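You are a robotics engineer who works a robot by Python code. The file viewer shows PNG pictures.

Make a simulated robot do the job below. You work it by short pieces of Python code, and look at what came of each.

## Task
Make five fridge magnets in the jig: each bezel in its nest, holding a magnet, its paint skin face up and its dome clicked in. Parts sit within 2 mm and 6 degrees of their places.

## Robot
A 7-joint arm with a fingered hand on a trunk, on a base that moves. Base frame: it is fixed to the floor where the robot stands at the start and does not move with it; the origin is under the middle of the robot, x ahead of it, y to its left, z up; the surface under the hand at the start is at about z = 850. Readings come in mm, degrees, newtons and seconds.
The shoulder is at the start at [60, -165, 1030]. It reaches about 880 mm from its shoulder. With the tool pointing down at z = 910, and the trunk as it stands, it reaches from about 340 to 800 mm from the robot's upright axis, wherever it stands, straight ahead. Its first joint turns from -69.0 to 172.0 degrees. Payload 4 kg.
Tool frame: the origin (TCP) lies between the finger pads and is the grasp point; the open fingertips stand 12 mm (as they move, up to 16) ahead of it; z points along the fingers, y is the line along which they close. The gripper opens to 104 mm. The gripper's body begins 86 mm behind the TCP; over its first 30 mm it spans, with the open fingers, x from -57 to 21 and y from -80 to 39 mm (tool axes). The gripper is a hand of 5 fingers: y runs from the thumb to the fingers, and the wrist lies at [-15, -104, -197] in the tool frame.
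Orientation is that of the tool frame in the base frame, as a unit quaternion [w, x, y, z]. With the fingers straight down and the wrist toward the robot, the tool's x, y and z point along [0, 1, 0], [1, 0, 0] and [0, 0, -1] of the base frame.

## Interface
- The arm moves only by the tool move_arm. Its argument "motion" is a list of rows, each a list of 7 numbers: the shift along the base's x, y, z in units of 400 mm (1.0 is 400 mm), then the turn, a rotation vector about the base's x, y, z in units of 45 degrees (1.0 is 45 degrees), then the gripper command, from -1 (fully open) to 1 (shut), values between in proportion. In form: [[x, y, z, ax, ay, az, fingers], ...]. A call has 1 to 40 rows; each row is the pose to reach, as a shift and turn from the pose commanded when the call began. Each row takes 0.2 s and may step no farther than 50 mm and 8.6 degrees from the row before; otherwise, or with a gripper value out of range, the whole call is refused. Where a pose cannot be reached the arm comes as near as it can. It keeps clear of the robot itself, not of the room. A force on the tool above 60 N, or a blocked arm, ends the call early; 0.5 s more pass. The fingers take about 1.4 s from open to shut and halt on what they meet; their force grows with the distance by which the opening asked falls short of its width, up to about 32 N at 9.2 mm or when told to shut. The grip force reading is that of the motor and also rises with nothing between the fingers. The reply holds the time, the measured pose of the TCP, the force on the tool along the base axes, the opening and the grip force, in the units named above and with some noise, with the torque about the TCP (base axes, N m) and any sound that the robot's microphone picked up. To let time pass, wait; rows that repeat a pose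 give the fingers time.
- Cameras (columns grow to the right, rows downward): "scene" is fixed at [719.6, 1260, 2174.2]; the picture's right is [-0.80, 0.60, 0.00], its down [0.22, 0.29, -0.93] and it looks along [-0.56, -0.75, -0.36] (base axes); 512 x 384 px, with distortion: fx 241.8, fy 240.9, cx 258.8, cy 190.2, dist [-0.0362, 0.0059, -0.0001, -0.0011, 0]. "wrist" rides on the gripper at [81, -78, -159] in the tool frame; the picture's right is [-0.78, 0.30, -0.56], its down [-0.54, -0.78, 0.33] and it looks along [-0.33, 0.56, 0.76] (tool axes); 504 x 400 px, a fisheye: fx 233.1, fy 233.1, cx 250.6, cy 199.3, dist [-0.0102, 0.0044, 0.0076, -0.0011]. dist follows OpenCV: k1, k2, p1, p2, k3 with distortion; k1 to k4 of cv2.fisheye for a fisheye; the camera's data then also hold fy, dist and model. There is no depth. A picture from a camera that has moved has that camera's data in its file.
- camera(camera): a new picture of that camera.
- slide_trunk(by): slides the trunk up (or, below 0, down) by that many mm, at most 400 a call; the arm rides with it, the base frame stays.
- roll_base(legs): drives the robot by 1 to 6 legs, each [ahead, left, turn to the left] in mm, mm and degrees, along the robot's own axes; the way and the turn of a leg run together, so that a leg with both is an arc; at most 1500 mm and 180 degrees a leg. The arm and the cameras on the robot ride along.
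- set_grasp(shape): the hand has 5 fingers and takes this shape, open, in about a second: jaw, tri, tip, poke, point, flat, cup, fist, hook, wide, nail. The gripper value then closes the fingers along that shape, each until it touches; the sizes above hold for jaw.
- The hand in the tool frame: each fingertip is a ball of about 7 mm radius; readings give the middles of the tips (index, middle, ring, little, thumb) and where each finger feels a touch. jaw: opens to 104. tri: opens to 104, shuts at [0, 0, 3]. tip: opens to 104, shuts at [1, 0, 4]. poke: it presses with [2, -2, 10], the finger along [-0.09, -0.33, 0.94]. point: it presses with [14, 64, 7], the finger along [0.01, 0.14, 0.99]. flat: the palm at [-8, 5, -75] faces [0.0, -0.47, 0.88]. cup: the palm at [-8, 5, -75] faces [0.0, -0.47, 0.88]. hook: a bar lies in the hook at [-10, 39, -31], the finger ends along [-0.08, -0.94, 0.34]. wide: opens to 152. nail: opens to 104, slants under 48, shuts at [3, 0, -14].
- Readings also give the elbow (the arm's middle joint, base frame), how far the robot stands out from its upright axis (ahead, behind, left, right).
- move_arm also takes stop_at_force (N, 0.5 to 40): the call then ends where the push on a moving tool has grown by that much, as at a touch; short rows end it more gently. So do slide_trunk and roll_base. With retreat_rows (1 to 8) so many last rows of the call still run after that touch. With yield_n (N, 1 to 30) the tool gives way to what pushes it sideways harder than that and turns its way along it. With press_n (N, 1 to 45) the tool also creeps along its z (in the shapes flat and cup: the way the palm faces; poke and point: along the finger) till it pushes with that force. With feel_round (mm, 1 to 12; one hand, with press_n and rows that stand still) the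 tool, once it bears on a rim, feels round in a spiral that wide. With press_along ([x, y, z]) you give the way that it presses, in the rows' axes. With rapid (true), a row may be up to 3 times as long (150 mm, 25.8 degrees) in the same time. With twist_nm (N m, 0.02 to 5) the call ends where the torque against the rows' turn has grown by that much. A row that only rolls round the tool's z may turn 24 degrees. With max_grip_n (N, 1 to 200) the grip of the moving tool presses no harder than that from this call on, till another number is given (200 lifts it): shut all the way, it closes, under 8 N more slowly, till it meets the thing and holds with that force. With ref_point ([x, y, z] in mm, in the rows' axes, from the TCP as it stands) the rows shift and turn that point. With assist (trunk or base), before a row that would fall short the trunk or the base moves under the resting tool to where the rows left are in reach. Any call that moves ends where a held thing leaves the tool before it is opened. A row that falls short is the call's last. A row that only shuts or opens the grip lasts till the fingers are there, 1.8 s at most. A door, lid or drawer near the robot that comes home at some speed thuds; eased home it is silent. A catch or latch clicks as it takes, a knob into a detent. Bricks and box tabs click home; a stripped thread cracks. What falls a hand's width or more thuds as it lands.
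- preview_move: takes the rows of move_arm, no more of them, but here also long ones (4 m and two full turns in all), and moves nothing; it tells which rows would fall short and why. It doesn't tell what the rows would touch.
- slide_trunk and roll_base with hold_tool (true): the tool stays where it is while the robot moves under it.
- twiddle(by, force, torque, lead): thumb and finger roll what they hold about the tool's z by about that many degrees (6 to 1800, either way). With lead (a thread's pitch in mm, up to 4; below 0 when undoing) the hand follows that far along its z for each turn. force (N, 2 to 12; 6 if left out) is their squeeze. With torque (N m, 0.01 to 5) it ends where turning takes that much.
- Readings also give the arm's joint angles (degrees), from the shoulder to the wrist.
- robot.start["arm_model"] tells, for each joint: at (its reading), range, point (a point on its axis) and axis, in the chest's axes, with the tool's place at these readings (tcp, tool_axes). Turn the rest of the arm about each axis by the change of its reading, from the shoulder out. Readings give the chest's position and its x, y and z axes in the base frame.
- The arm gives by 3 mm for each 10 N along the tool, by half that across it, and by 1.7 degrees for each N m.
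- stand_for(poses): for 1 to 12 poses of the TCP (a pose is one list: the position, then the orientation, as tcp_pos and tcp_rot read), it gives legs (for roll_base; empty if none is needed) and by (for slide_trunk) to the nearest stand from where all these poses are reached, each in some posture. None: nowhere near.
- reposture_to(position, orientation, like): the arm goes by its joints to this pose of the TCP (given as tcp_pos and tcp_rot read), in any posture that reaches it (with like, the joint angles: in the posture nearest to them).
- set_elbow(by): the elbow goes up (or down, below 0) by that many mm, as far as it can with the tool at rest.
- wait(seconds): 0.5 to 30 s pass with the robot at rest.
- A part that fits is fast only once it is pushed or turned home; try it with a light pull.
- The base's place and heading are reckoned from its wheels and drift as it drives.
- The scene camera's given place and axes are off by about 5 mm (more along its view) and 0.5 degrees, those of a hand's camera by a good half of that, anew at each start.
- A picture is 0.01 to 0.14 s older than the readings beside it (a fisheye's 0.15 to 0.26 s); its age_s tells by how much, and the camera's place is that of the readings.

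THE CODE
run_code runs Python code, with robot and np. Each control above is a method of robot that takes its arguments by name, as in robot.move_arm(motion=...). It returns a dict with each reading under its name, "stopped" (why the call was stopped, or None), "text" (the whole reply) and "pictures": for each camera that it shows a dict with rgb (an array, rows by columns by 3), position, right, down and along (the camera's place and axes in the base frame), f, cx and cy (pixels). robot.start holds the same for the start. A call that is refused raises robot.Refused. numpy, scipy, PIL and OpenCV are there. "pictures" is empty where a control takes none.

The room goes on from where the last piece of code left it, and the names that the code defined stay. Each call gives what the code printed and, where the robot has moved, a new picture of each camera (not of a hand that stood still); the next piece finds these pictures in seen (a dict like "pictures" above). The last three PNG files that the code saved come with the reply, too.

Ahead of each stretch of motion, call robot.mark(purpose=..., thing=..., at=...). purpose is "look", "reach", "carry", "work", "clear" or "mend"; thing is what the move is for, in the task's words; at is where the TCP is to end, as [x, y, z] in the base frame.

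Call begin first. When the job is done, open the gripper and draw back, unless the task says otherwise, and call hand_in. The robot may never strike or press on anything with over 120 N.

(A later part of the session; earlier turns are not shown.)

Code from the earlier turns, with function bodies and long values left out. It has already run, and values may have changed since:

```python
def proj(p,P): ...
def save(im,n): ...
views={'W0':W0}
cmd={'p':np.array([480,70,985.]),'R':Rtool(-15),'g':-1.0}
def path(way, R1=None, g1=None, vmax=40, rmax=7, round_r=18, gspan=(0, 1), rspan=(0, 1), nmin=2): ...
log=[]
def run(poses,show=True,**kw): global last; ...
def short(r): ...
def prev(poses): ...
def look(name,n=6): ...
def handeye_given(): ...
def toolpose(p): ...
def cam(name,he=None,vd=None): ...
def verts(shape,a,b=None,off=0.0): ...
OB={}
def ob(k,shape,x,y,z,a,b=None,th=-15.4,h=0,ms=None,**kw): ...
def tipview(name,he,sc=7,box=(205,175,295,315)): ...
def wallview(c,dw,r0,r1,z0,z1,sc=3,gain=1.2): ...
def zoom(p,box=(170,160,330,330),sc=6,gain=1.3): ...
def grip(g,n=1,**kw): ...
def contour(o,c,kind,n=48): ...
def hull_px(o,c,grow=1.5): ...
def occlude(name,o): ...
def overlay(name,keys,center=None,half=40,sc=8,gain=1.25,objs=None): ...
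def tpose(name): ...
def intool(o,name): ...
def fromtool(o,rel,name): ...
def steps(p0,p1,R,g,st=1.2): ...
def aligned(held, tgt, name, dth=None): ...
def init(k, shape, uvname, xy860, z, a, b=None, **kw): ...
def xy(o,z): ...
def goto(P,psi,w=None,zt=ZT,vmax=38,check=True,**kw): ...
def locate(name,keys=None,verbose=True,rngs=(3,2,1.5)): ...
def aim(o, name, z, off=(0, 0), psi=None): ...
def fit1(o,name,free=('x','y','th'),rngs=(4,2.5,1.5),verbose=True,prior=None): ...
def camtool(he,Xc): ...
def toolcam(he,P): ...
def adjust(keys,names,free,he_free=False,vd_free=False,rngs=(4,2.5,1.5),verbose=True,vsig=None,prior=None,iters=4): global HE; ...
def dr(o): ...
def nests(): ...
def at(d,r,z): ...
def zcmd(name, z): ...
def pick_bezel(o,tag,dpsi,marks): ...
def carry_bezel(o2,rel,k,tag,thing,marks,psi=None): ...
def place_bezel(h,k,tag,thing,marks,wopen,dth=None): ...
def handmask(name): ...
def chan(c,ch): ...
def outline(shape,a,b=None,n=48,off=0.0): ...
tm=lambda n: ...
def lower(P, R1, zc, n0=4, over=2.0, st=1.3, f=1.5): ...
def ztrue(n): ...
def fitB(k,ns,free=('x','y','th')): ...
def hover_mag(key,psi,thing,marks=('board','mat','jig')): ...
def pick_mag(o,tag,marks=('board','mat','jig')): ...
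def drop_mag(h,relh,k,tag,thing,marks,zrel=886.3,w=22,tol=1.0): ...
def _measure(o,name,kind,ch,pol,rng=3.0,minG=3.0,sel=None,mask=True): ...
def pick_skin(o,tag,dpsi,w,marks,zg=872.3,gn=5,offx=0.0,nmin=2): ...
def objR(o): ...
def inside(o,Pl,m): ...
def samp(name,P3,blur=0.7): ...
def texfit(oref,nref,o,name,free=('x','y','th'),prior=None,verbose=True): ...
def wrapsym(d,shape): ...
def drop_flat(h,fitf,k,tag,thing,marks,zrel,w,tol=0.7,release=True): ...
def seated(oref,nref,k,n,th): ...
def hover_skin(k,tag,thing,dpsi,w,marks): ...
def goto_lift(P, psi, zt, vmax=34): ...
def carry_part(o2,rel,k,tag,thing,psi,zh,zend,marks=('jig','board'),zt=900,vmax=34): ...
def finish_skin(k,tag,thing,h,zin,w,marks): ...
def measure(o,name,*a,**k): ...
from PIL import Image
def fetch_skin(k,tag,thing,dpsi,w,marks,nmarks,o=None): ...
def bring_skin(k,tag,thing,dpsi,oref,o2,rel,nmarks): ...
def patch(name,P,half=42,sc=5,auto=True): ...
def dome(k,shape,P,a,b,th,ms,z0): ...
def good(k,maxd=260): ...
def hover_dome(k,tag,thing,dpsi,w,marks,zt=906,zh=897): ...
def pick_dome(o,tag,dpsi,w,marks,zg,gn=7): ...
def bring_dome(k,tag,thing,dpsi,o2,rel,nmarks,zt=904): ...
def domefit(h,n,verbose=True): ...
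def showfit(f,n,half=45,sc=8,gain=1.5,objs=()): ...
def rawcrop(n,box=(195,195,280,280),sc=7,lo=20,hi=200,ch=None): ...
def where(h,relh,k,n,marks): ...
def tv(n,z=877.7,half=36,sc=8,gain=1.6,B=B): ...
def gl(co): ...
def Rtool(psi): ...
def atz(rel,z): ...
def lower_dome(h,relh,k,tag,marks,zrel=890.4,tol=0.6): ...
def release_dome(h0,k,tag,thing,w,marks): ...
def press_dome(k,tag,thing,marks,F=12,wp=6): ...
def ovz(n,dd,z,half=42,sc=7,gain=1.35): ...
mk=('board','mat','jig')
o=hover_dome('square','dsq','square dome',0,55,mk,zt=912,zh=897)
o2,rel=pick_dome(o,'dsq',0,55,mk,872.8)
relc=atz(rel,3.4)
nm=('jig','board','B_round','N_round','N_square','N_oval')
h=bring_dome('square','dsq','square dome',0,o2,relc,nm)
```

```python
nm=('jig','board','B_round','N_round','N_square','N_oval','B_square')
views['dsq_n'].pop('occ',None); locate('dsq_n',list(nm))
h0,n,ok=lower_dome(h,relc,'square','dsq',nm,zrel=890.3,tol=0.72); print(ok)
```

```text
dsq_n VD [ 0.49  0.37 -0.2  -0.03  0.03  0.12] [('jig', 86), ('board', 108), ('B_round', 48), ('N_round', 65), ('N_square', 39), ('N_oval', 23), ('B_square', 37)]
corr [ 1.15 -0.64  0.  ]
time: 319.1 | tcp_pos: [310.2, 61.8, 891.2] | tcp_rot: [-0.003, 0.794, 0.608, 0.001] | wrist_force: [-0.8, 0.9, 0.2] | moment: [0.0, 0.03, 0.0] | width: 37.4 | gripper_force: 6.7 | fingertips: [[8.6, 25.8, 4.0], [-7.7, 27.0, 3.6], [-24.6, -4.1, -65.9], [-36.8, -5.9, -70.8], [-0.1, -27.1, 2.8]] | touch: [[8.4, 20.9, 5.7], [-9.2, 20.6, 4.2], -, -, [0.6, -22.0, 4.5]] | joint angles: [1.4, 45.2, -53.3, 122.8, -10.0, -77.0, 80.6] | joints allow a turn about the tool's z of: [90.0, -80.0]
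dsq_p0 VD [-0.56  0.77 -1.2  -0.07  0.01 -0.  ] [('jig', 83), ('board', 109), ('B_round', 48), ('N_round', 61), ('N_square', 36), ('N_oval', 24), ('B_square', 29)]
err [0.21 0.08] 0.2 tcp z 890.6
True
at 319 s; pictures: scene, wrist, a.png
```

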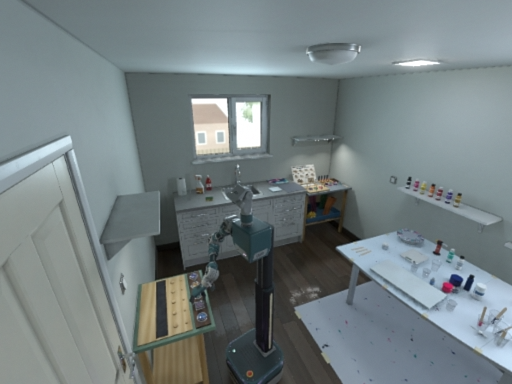

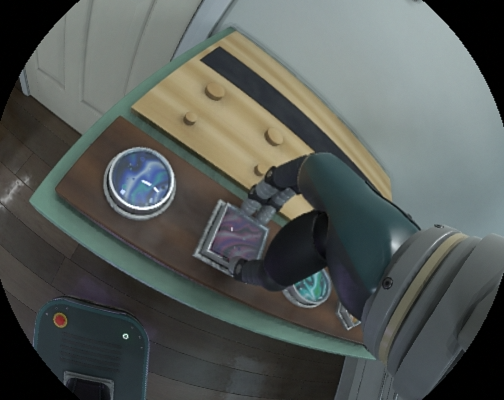

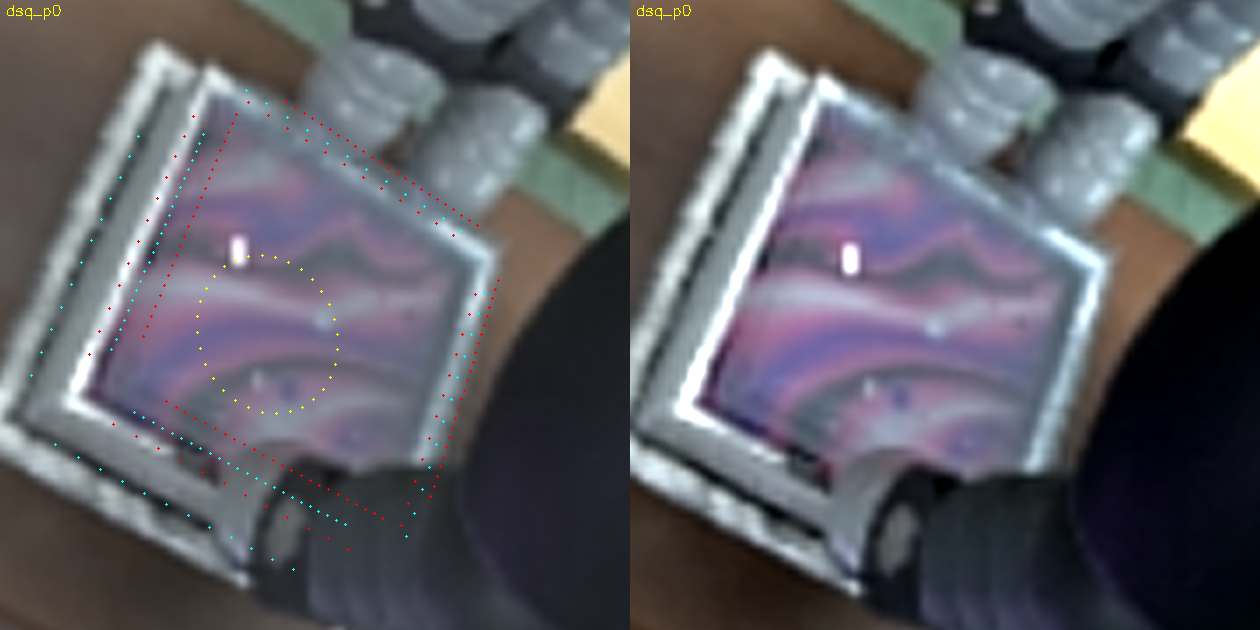

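```python
dd=release_dome(h0,'square','dsq','square dome',50,nm)
```

```text
time: 320.6 | tcp_pos: [310.2, 61.3, 891.1] | tcp_rot: [-0.002, 0.794, 0.608, 0.0] | wrist_force: [-0.4, -0.5, 0.4] | mean force: [-0.05, 0.35, 0.23] | moment: [-0.01, 0.02, -0.04] | width: 49.2 | gripper_force: 0.0 | fingertips: [[8.6, 32.1, 3.4], [-7.6, 32.2, 4.8], [-25.0, -7.4, -56.1], [-35.9, -7.5, -61.9], [-0.3, -33.6, 3.6]] | joint angles: [1.4, 45.2, -53.3, 122.8, -10.0, -77.0, 80.7] | joints allow a turn about the tool's z of: [90.0, -80.0]
dsq_o VD [-0.98  0.52 -1.24 -0.08 -0.02  0.  ] [('jig', 83), ('board', 110), ('B_round', 48), ('N_round', 65), ('N_square', 31), ('N_oval', 24), ('B_square', 36)]
at 321 s; pictures: scene, wrist, a.png
```

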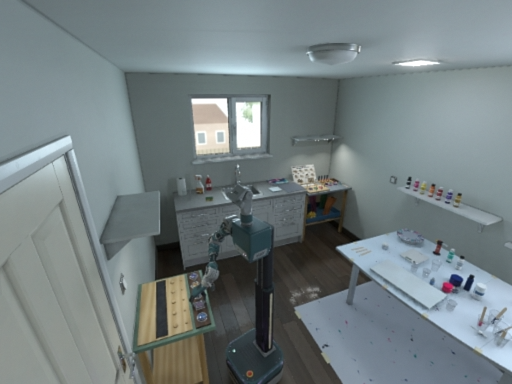

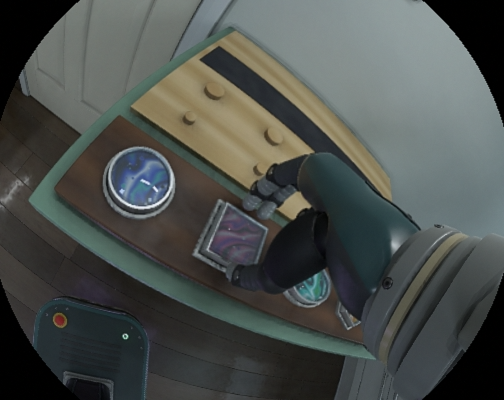

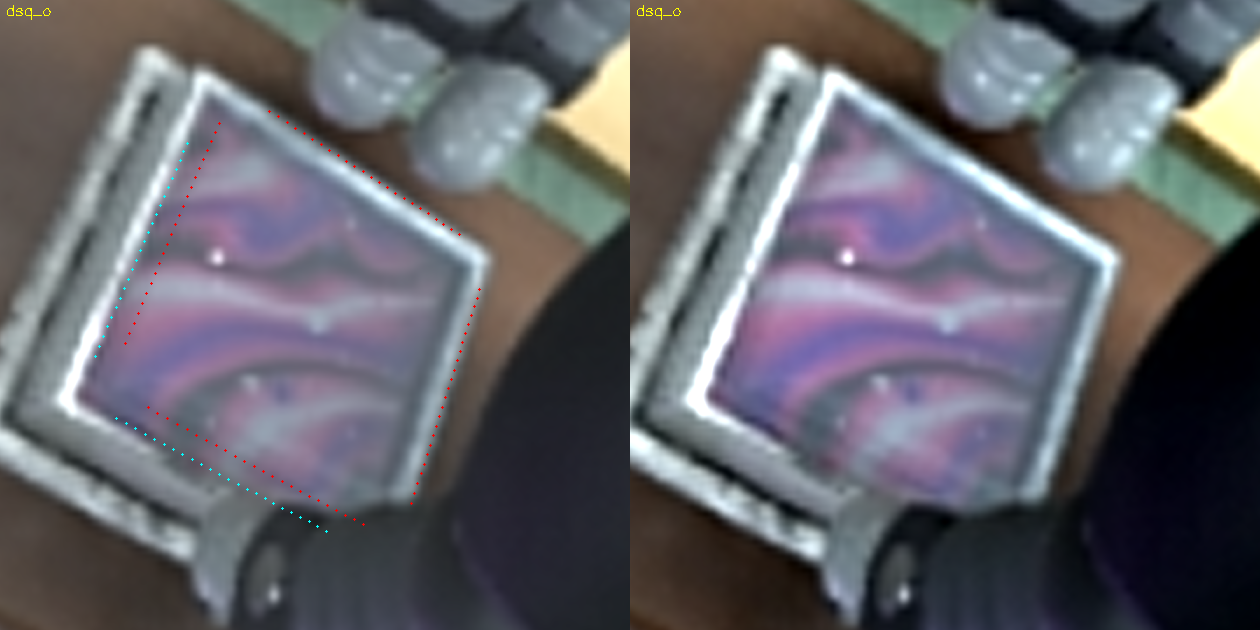

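```python
r=press_dome('square','dsq','square dome',nm)
```

```text
shift [-0.66  1.35]
time: 323.1 | tcp_pos: [311.4, 62.2, 905.2] | tcp_rot: [-0.003, 0.794, 0.608, 0.001] | wrist_force: [0.2, 0.2, 0.5] | moment: [0.0, 0.01, 0.0] | width: 7.4 | gripper_force: 0.1 | fingertips: [[8.2, 8.9, 4.1], [-8.4, 9.3, 3.6], [-25.0, -7.4, -56.1], [-35.9, -7.5, -61.9], [0.2, -9.1, 1.9]] | joint angles: [2.5, 45.9, -53.5, 125.3, -8.8, -79.5, 80.3] | joints allow a turn about the tool's z of: [90.0, -300.0]
time: 325.4 | tcp_pos: [311.2, 62.7, 899.5] | tcp_rot: [-0.002, 0.795, 0.606, 0.004] | wrist_force: [0.2, 0.9, 1.8] | moment: [0.0, -0.03, -0.04] | width: 6.5 | gripper_force: 7.3 | fingertips: [[7.8, 6.5, 2.8], [-9.7, 5.9, 2.4], [-24.6, -7.2, -58.2], [-36.3, -7.6, -64.4], [1.1, -5.7, 0.9]] | touch: [[6.1, 5.3, 9.2], -, -, -, -] | joint angles: [1.9, 45.7, -53.4, 124.3, -9.7, -78.1, 80.8] | joints allow a turn about the tool's z of: [90.0, -80.0] | heard: snap | stopped in row 9: the force on the tool changed by as much as was asked; the commanded pose now lies on the row's line, as far along as the tool got
dsq_t VD [-0.04 -0.09  1.72 -0.   -0.07 -0.01] [('jig', 82), ('board', 109), ('B_round', 48), ('N_round', 64), ('N_square', 47), ('N_oval', 21), ('B_square', 27)]
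899.4797362689062
at 325 s; pictures: scene, wrist, a.png
```

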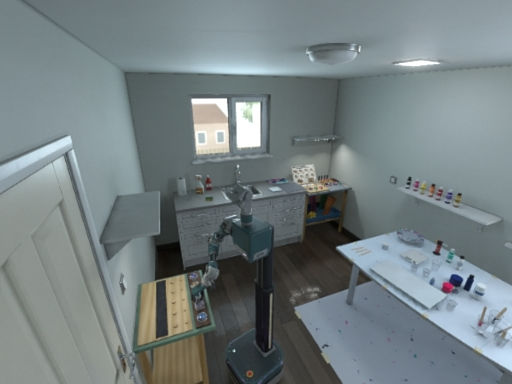

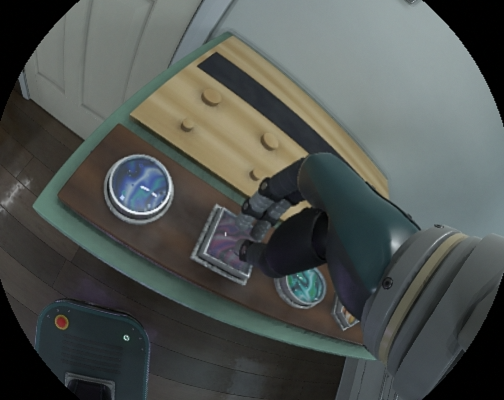

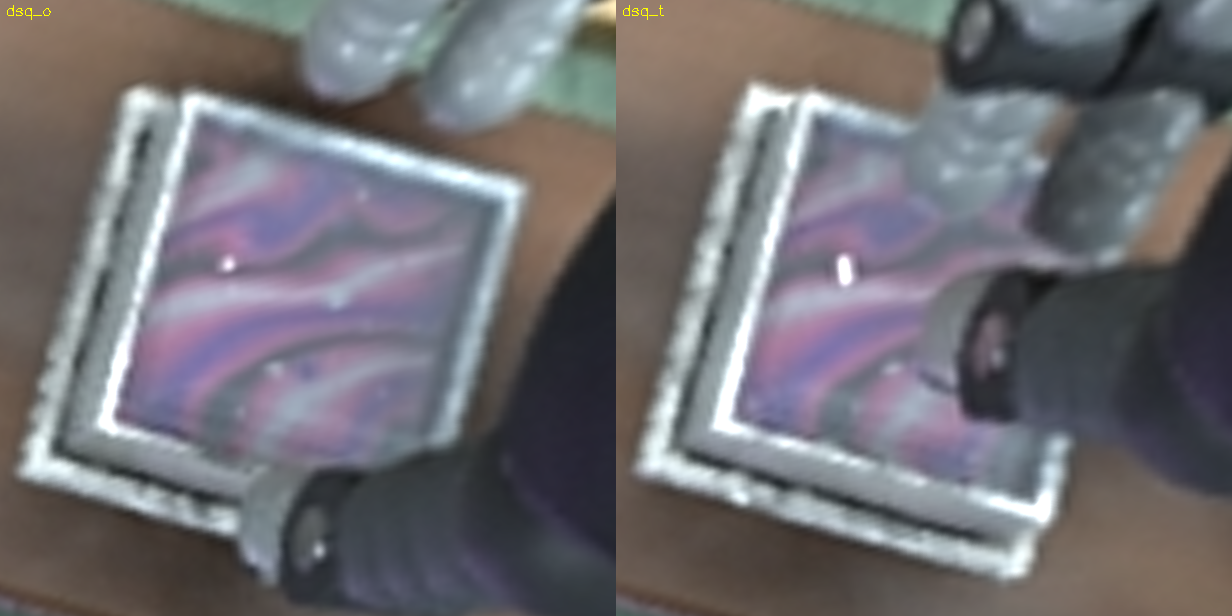

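```python
c0=cam('dsq_o'); t0,Rt0=tpose('dsq_o'); hm=handmask('dsq_o')
Ks=('round','square','oval','hex','diamond')
pts_=np.concatenate([contour(OB['N_'+k],c0,'top')[0][::6] for k in Ks]); res=[]
for d_ in (240,280,320,360):
  for r_ in (-100,-50,0,50,100,146):
    for z_ in (980,1010,1040):
      for ps_ in (-15,-25,-35,-45):
        T_=at(d_,r_,z_); Q=(pts_-T_)@Rtool(ps_)@Rt0.T+t0; uv=proj(c0,Q); ui=uv.round().astype(int)
        ins=(ui[:,0]>3)&(ui[:,0]<500)&(ui[:,1]>3)&(ui[:,1]<396)&(np.hypot(uv[:,0]-250,uv[:,1]-200)<245)
        v=ins&(hm[np.clip(ui[:,1],0,399),np.clip(ui[:,0],0,503)]>0)
        res.append((round(v.mean(),2),round(np.linalg.norm(T_-cmd['p'])),d_,r_,z_,ps_))
res.sort(key=lambda t:(-t[0],t[1])); print(res[:14])
ims=[patch('dov_t',[OB['B_hex']['x'],OB['B_hex']['y'],879],32,7,auto=(15,200)),patch('sov_n',[OB['B_hex']['x'],OB['B_hex']['y'],879],32,7,auto=(15,200)),patch('dsq_t',[OB['B_oval']['x'],OB['B_oval']['y'],879],32,7,auto=(15,200))]
save(np.hstack(ims),'a.png')
```

```text
[(np.float64(1.0), 113, 360, 146, 980, -15), (np.float64(1.0), 117, 320, 146, 1010, -15), (np.float64(1.0), 122, 360, 100, 980, -15), (np.float64(1.0), 122, 360, 100, 980, -25), (np.float64(1.0), 126, 320, 100, 1010, -15), (np.float64(1.0), 136, 360, 146, 1010, -15), (np.float64(1.0), 136, 360, 146, 1010, -25), (np.float64(1.0), 143, 360, 100, 1010, -15), (np.float64(1.0), 143, 360, 100, 1010, -25), (np.float64(1.0), 146, 320, 146, 1040, -15), (np.float64(1.0), 148, 360, 50, 980, -15), (np.float64(1.0), 152, 320, 50, 1010, -15), (np.float64(1.0), 153, 320, 100, 1040, -15), (np.float64(1.0), 161, 360, 146, 1040, -15)]
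at 325 s; pictures: a.png
```

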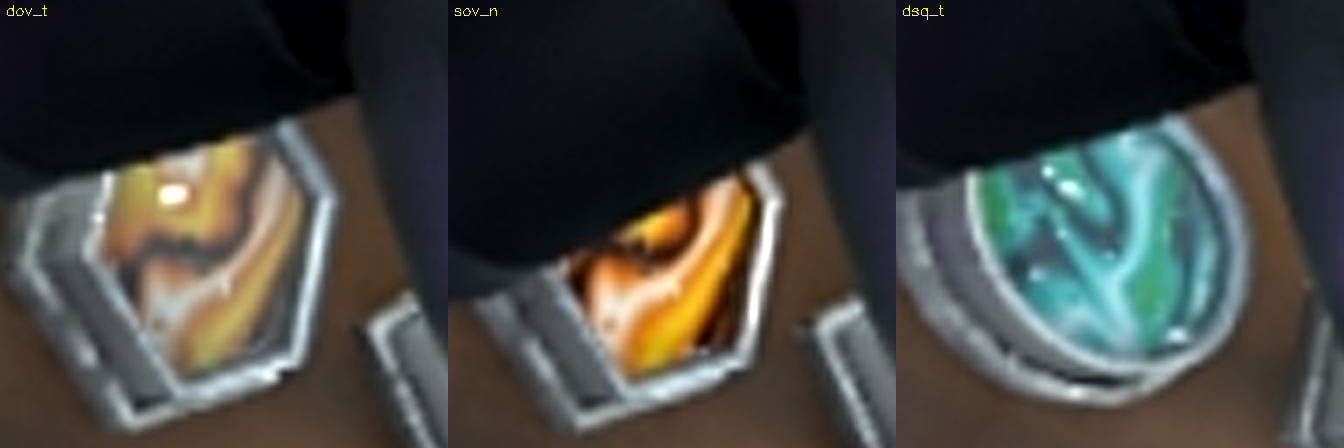

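```python
T=at(335,130,1010); pa=cmd['p'].copy()
robot.mark(purpose='clear',thing='fridge magnets in the jig',at=T.tolist())
ps=path([[pa[0],pa[1],940],T],cmd['R'],-1.0,vmax=30,round_r=20,gspan=(.2,.95)); t_=prev(ps); print(t_[:80]); assert t_.startswith('every row')
r=run(ps,max_grip_n=200)
n='fin'; look(n,8); locate(n,['jig','board','mat']+['N_'+k for k in Ks])
Image.fromarray(np.clip(views[n]['rgb']*1.15,0,255).astype(np.uint8)).resize((1260,1000),Image.LANCZOS).save('w.png')
save(np.hstack([tv(n,half=46,sc=3,gain=1.3,B=OB['B_'+k]) for k in Ks]),'a.png')
for k in Ks:
    b_=fit1(dict(OB['B_'+k],ms=OB['B_'+k]['ms'][:1]),n,rngs=(2,1.5),verbose=False); N_=OB['N_'+k]
    print(k,'off nest',round(b_['x']-N_['x'],2),round(b_['y']-N_['y'],2),round(wrapsym(b_['th']-N_['th'],k),2))
```

```text
every row is in reach
time: 327.3 | tcp_pos: [357.4, 33.1, 1009.6] | tcp_rot: [-0.001, 0.795, 0.606, 0.0] | wrist_force: [1.2, 0.8, 0.3] | moment: [0.01, -0.01, -0.02] | width: 80.6 | gripper_force: 0.2 | fingertips: [[9.3, 46.7, 4.3], [-9.2, 46.4, 4.2], [-24.9, -7.5, -55.3], [-35.7, -8.6, -61.4], [-0.1, -47.0, 2.5]] | joint angles: [12.3, 51.5, -43.5, 134.6, 9.7, -88.9, 72.7] | joints allow a turn about the tool's z of: [30.0, -260.0]
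fin VD [ 0.13  0.3   1.04 -0.01  0.07  0.07] [('jig', 144), ('board', 110), ('mat', 79), ('N_round', 85), ('N_square', 57), ('N_oval', 57), ('N_hex', 53), ('N_diamond', 50)]
Traceback (most recent call last):
  File "code141", line 8, in <module>
    save(np.hstack([tv(n,half=46,sc=3,gain=1.3,B=OB['B_'+k]) for k in Ks]),'a.png')
         ~~~~~~~~~^^^^^^^^^^^^^^^^^^^^^^^^^^^^^^^^^^^^^^^^^^^^^^^^^^^^^^^^
ValueError: all the input array dimensions except for the concatenation axis must match exactly, but along dimension 0, the array at index 0 has size 276 and the array at index 4 has size 275
at 330 s; pictures: scene, wrist, w.png
```

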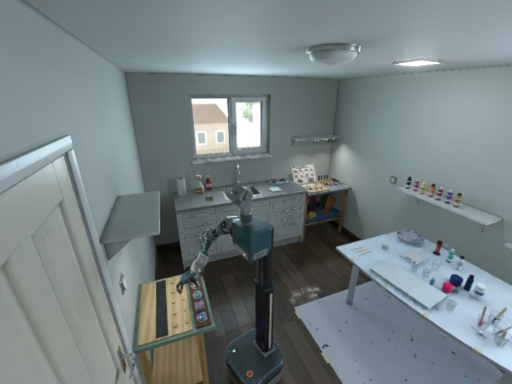

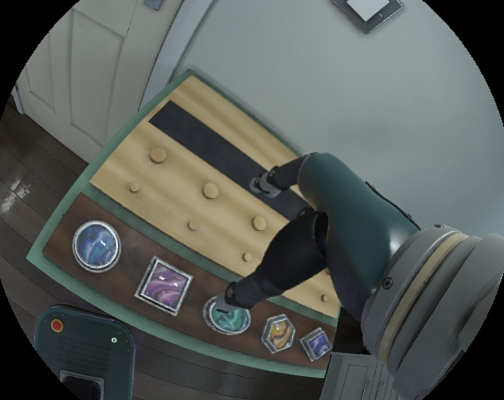

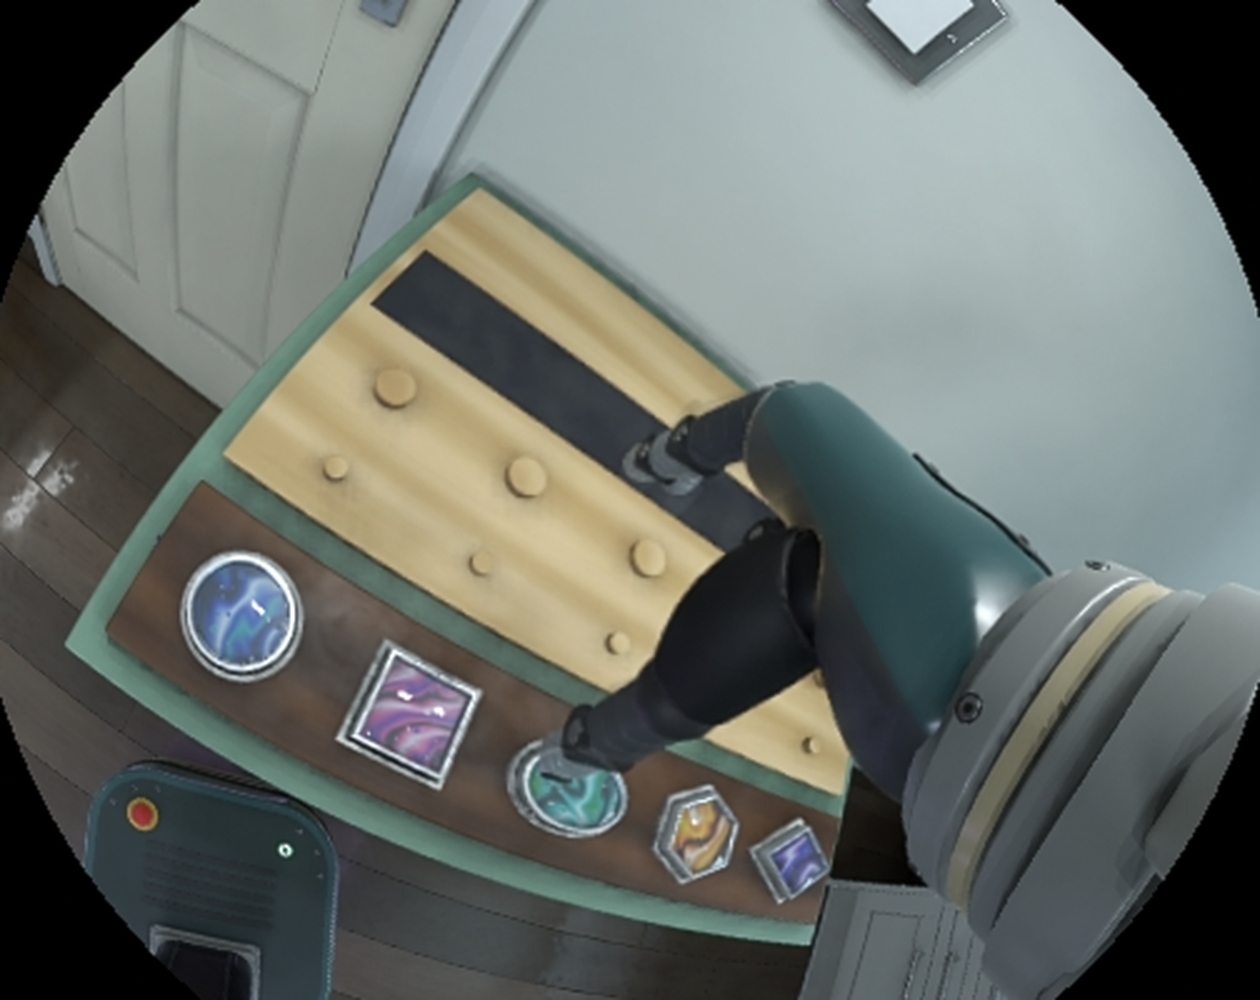

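```python
save(np.hstack([tv('fin',half=46,sc=3,gain=1.3,B=OB['B_'+k])[:274,:274] for k in Ks]),'a.png')
VV={'round':['fin','dsq_o','dsq_t','dov_t'],'square':['fin','dsq_t'],'oval':['fin','dov_t','dsq_t'],'hex':['fin','ddi_t','ddi_o'],'diamond':['fin','ddi_t']}
for k in Ks:
    N_=OB['N_'+k]
    for vn in VV[k]:
        b_=fit1(dict(OB['B_'+k],ms=OB['B_'+k]['ms'][:1]),vn,rngs=(2,1.5),verbose=False)
        print(k,vn,'off nest',round(b_['x']-N_['x'],2),round(b_['y']-N_['y'],2),round(wrapsym(b_['th']-N_['th'],k),2))
print([t for t in (l_.split('heard:')[1].split('\n')[0] for l_ in log if 'heard:' in l_)])
```

```text
round fin off nest 0.24 0.01 0.0
round dsq_o off nest 0.19 -0.12 0.0
round dsq_t off nest 0.26 -0.25 0.0
round dov_t off nest 0.07 -0.28 0.0
square fin off nest 0.66 -1.14 0.34
square dsq_t off nest 0.31 -0.86 0.25
oval fin off nest -0.53 0.18 -0.42
oval dov_t off nest -0.64 0.44 -1.55
oval dsq_t off nest -0.08 -0.1 -0.81
hex fin off nest -0.77 0.1 1.24
hex ddi_t off nest -0.24 0.36 0.46
hex ddi_o off nest -0.18 0.4 0.55
diamond fin off nest -0.41 -0.68 0.86
diamond ddi_t off nest -0.59 -0.46 0.03
[' snap', ' snap', ' snap', ' snap', ' snap']
at 330 s; pictures: a.png
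```

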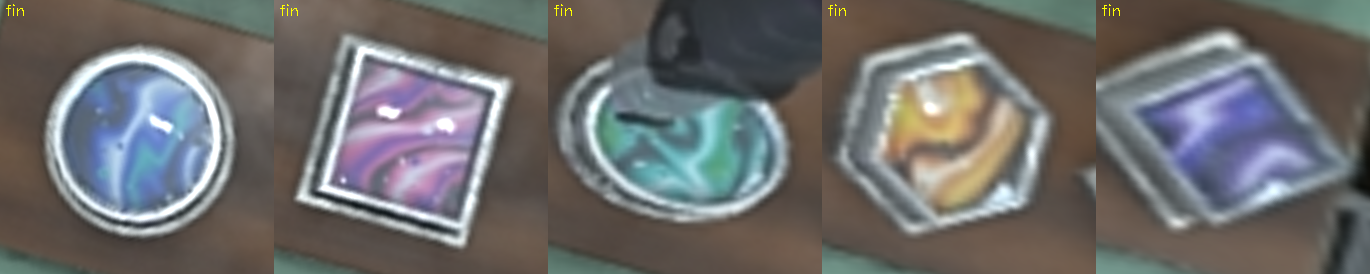

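Request:
hand_in()

```text
Handed in.
```

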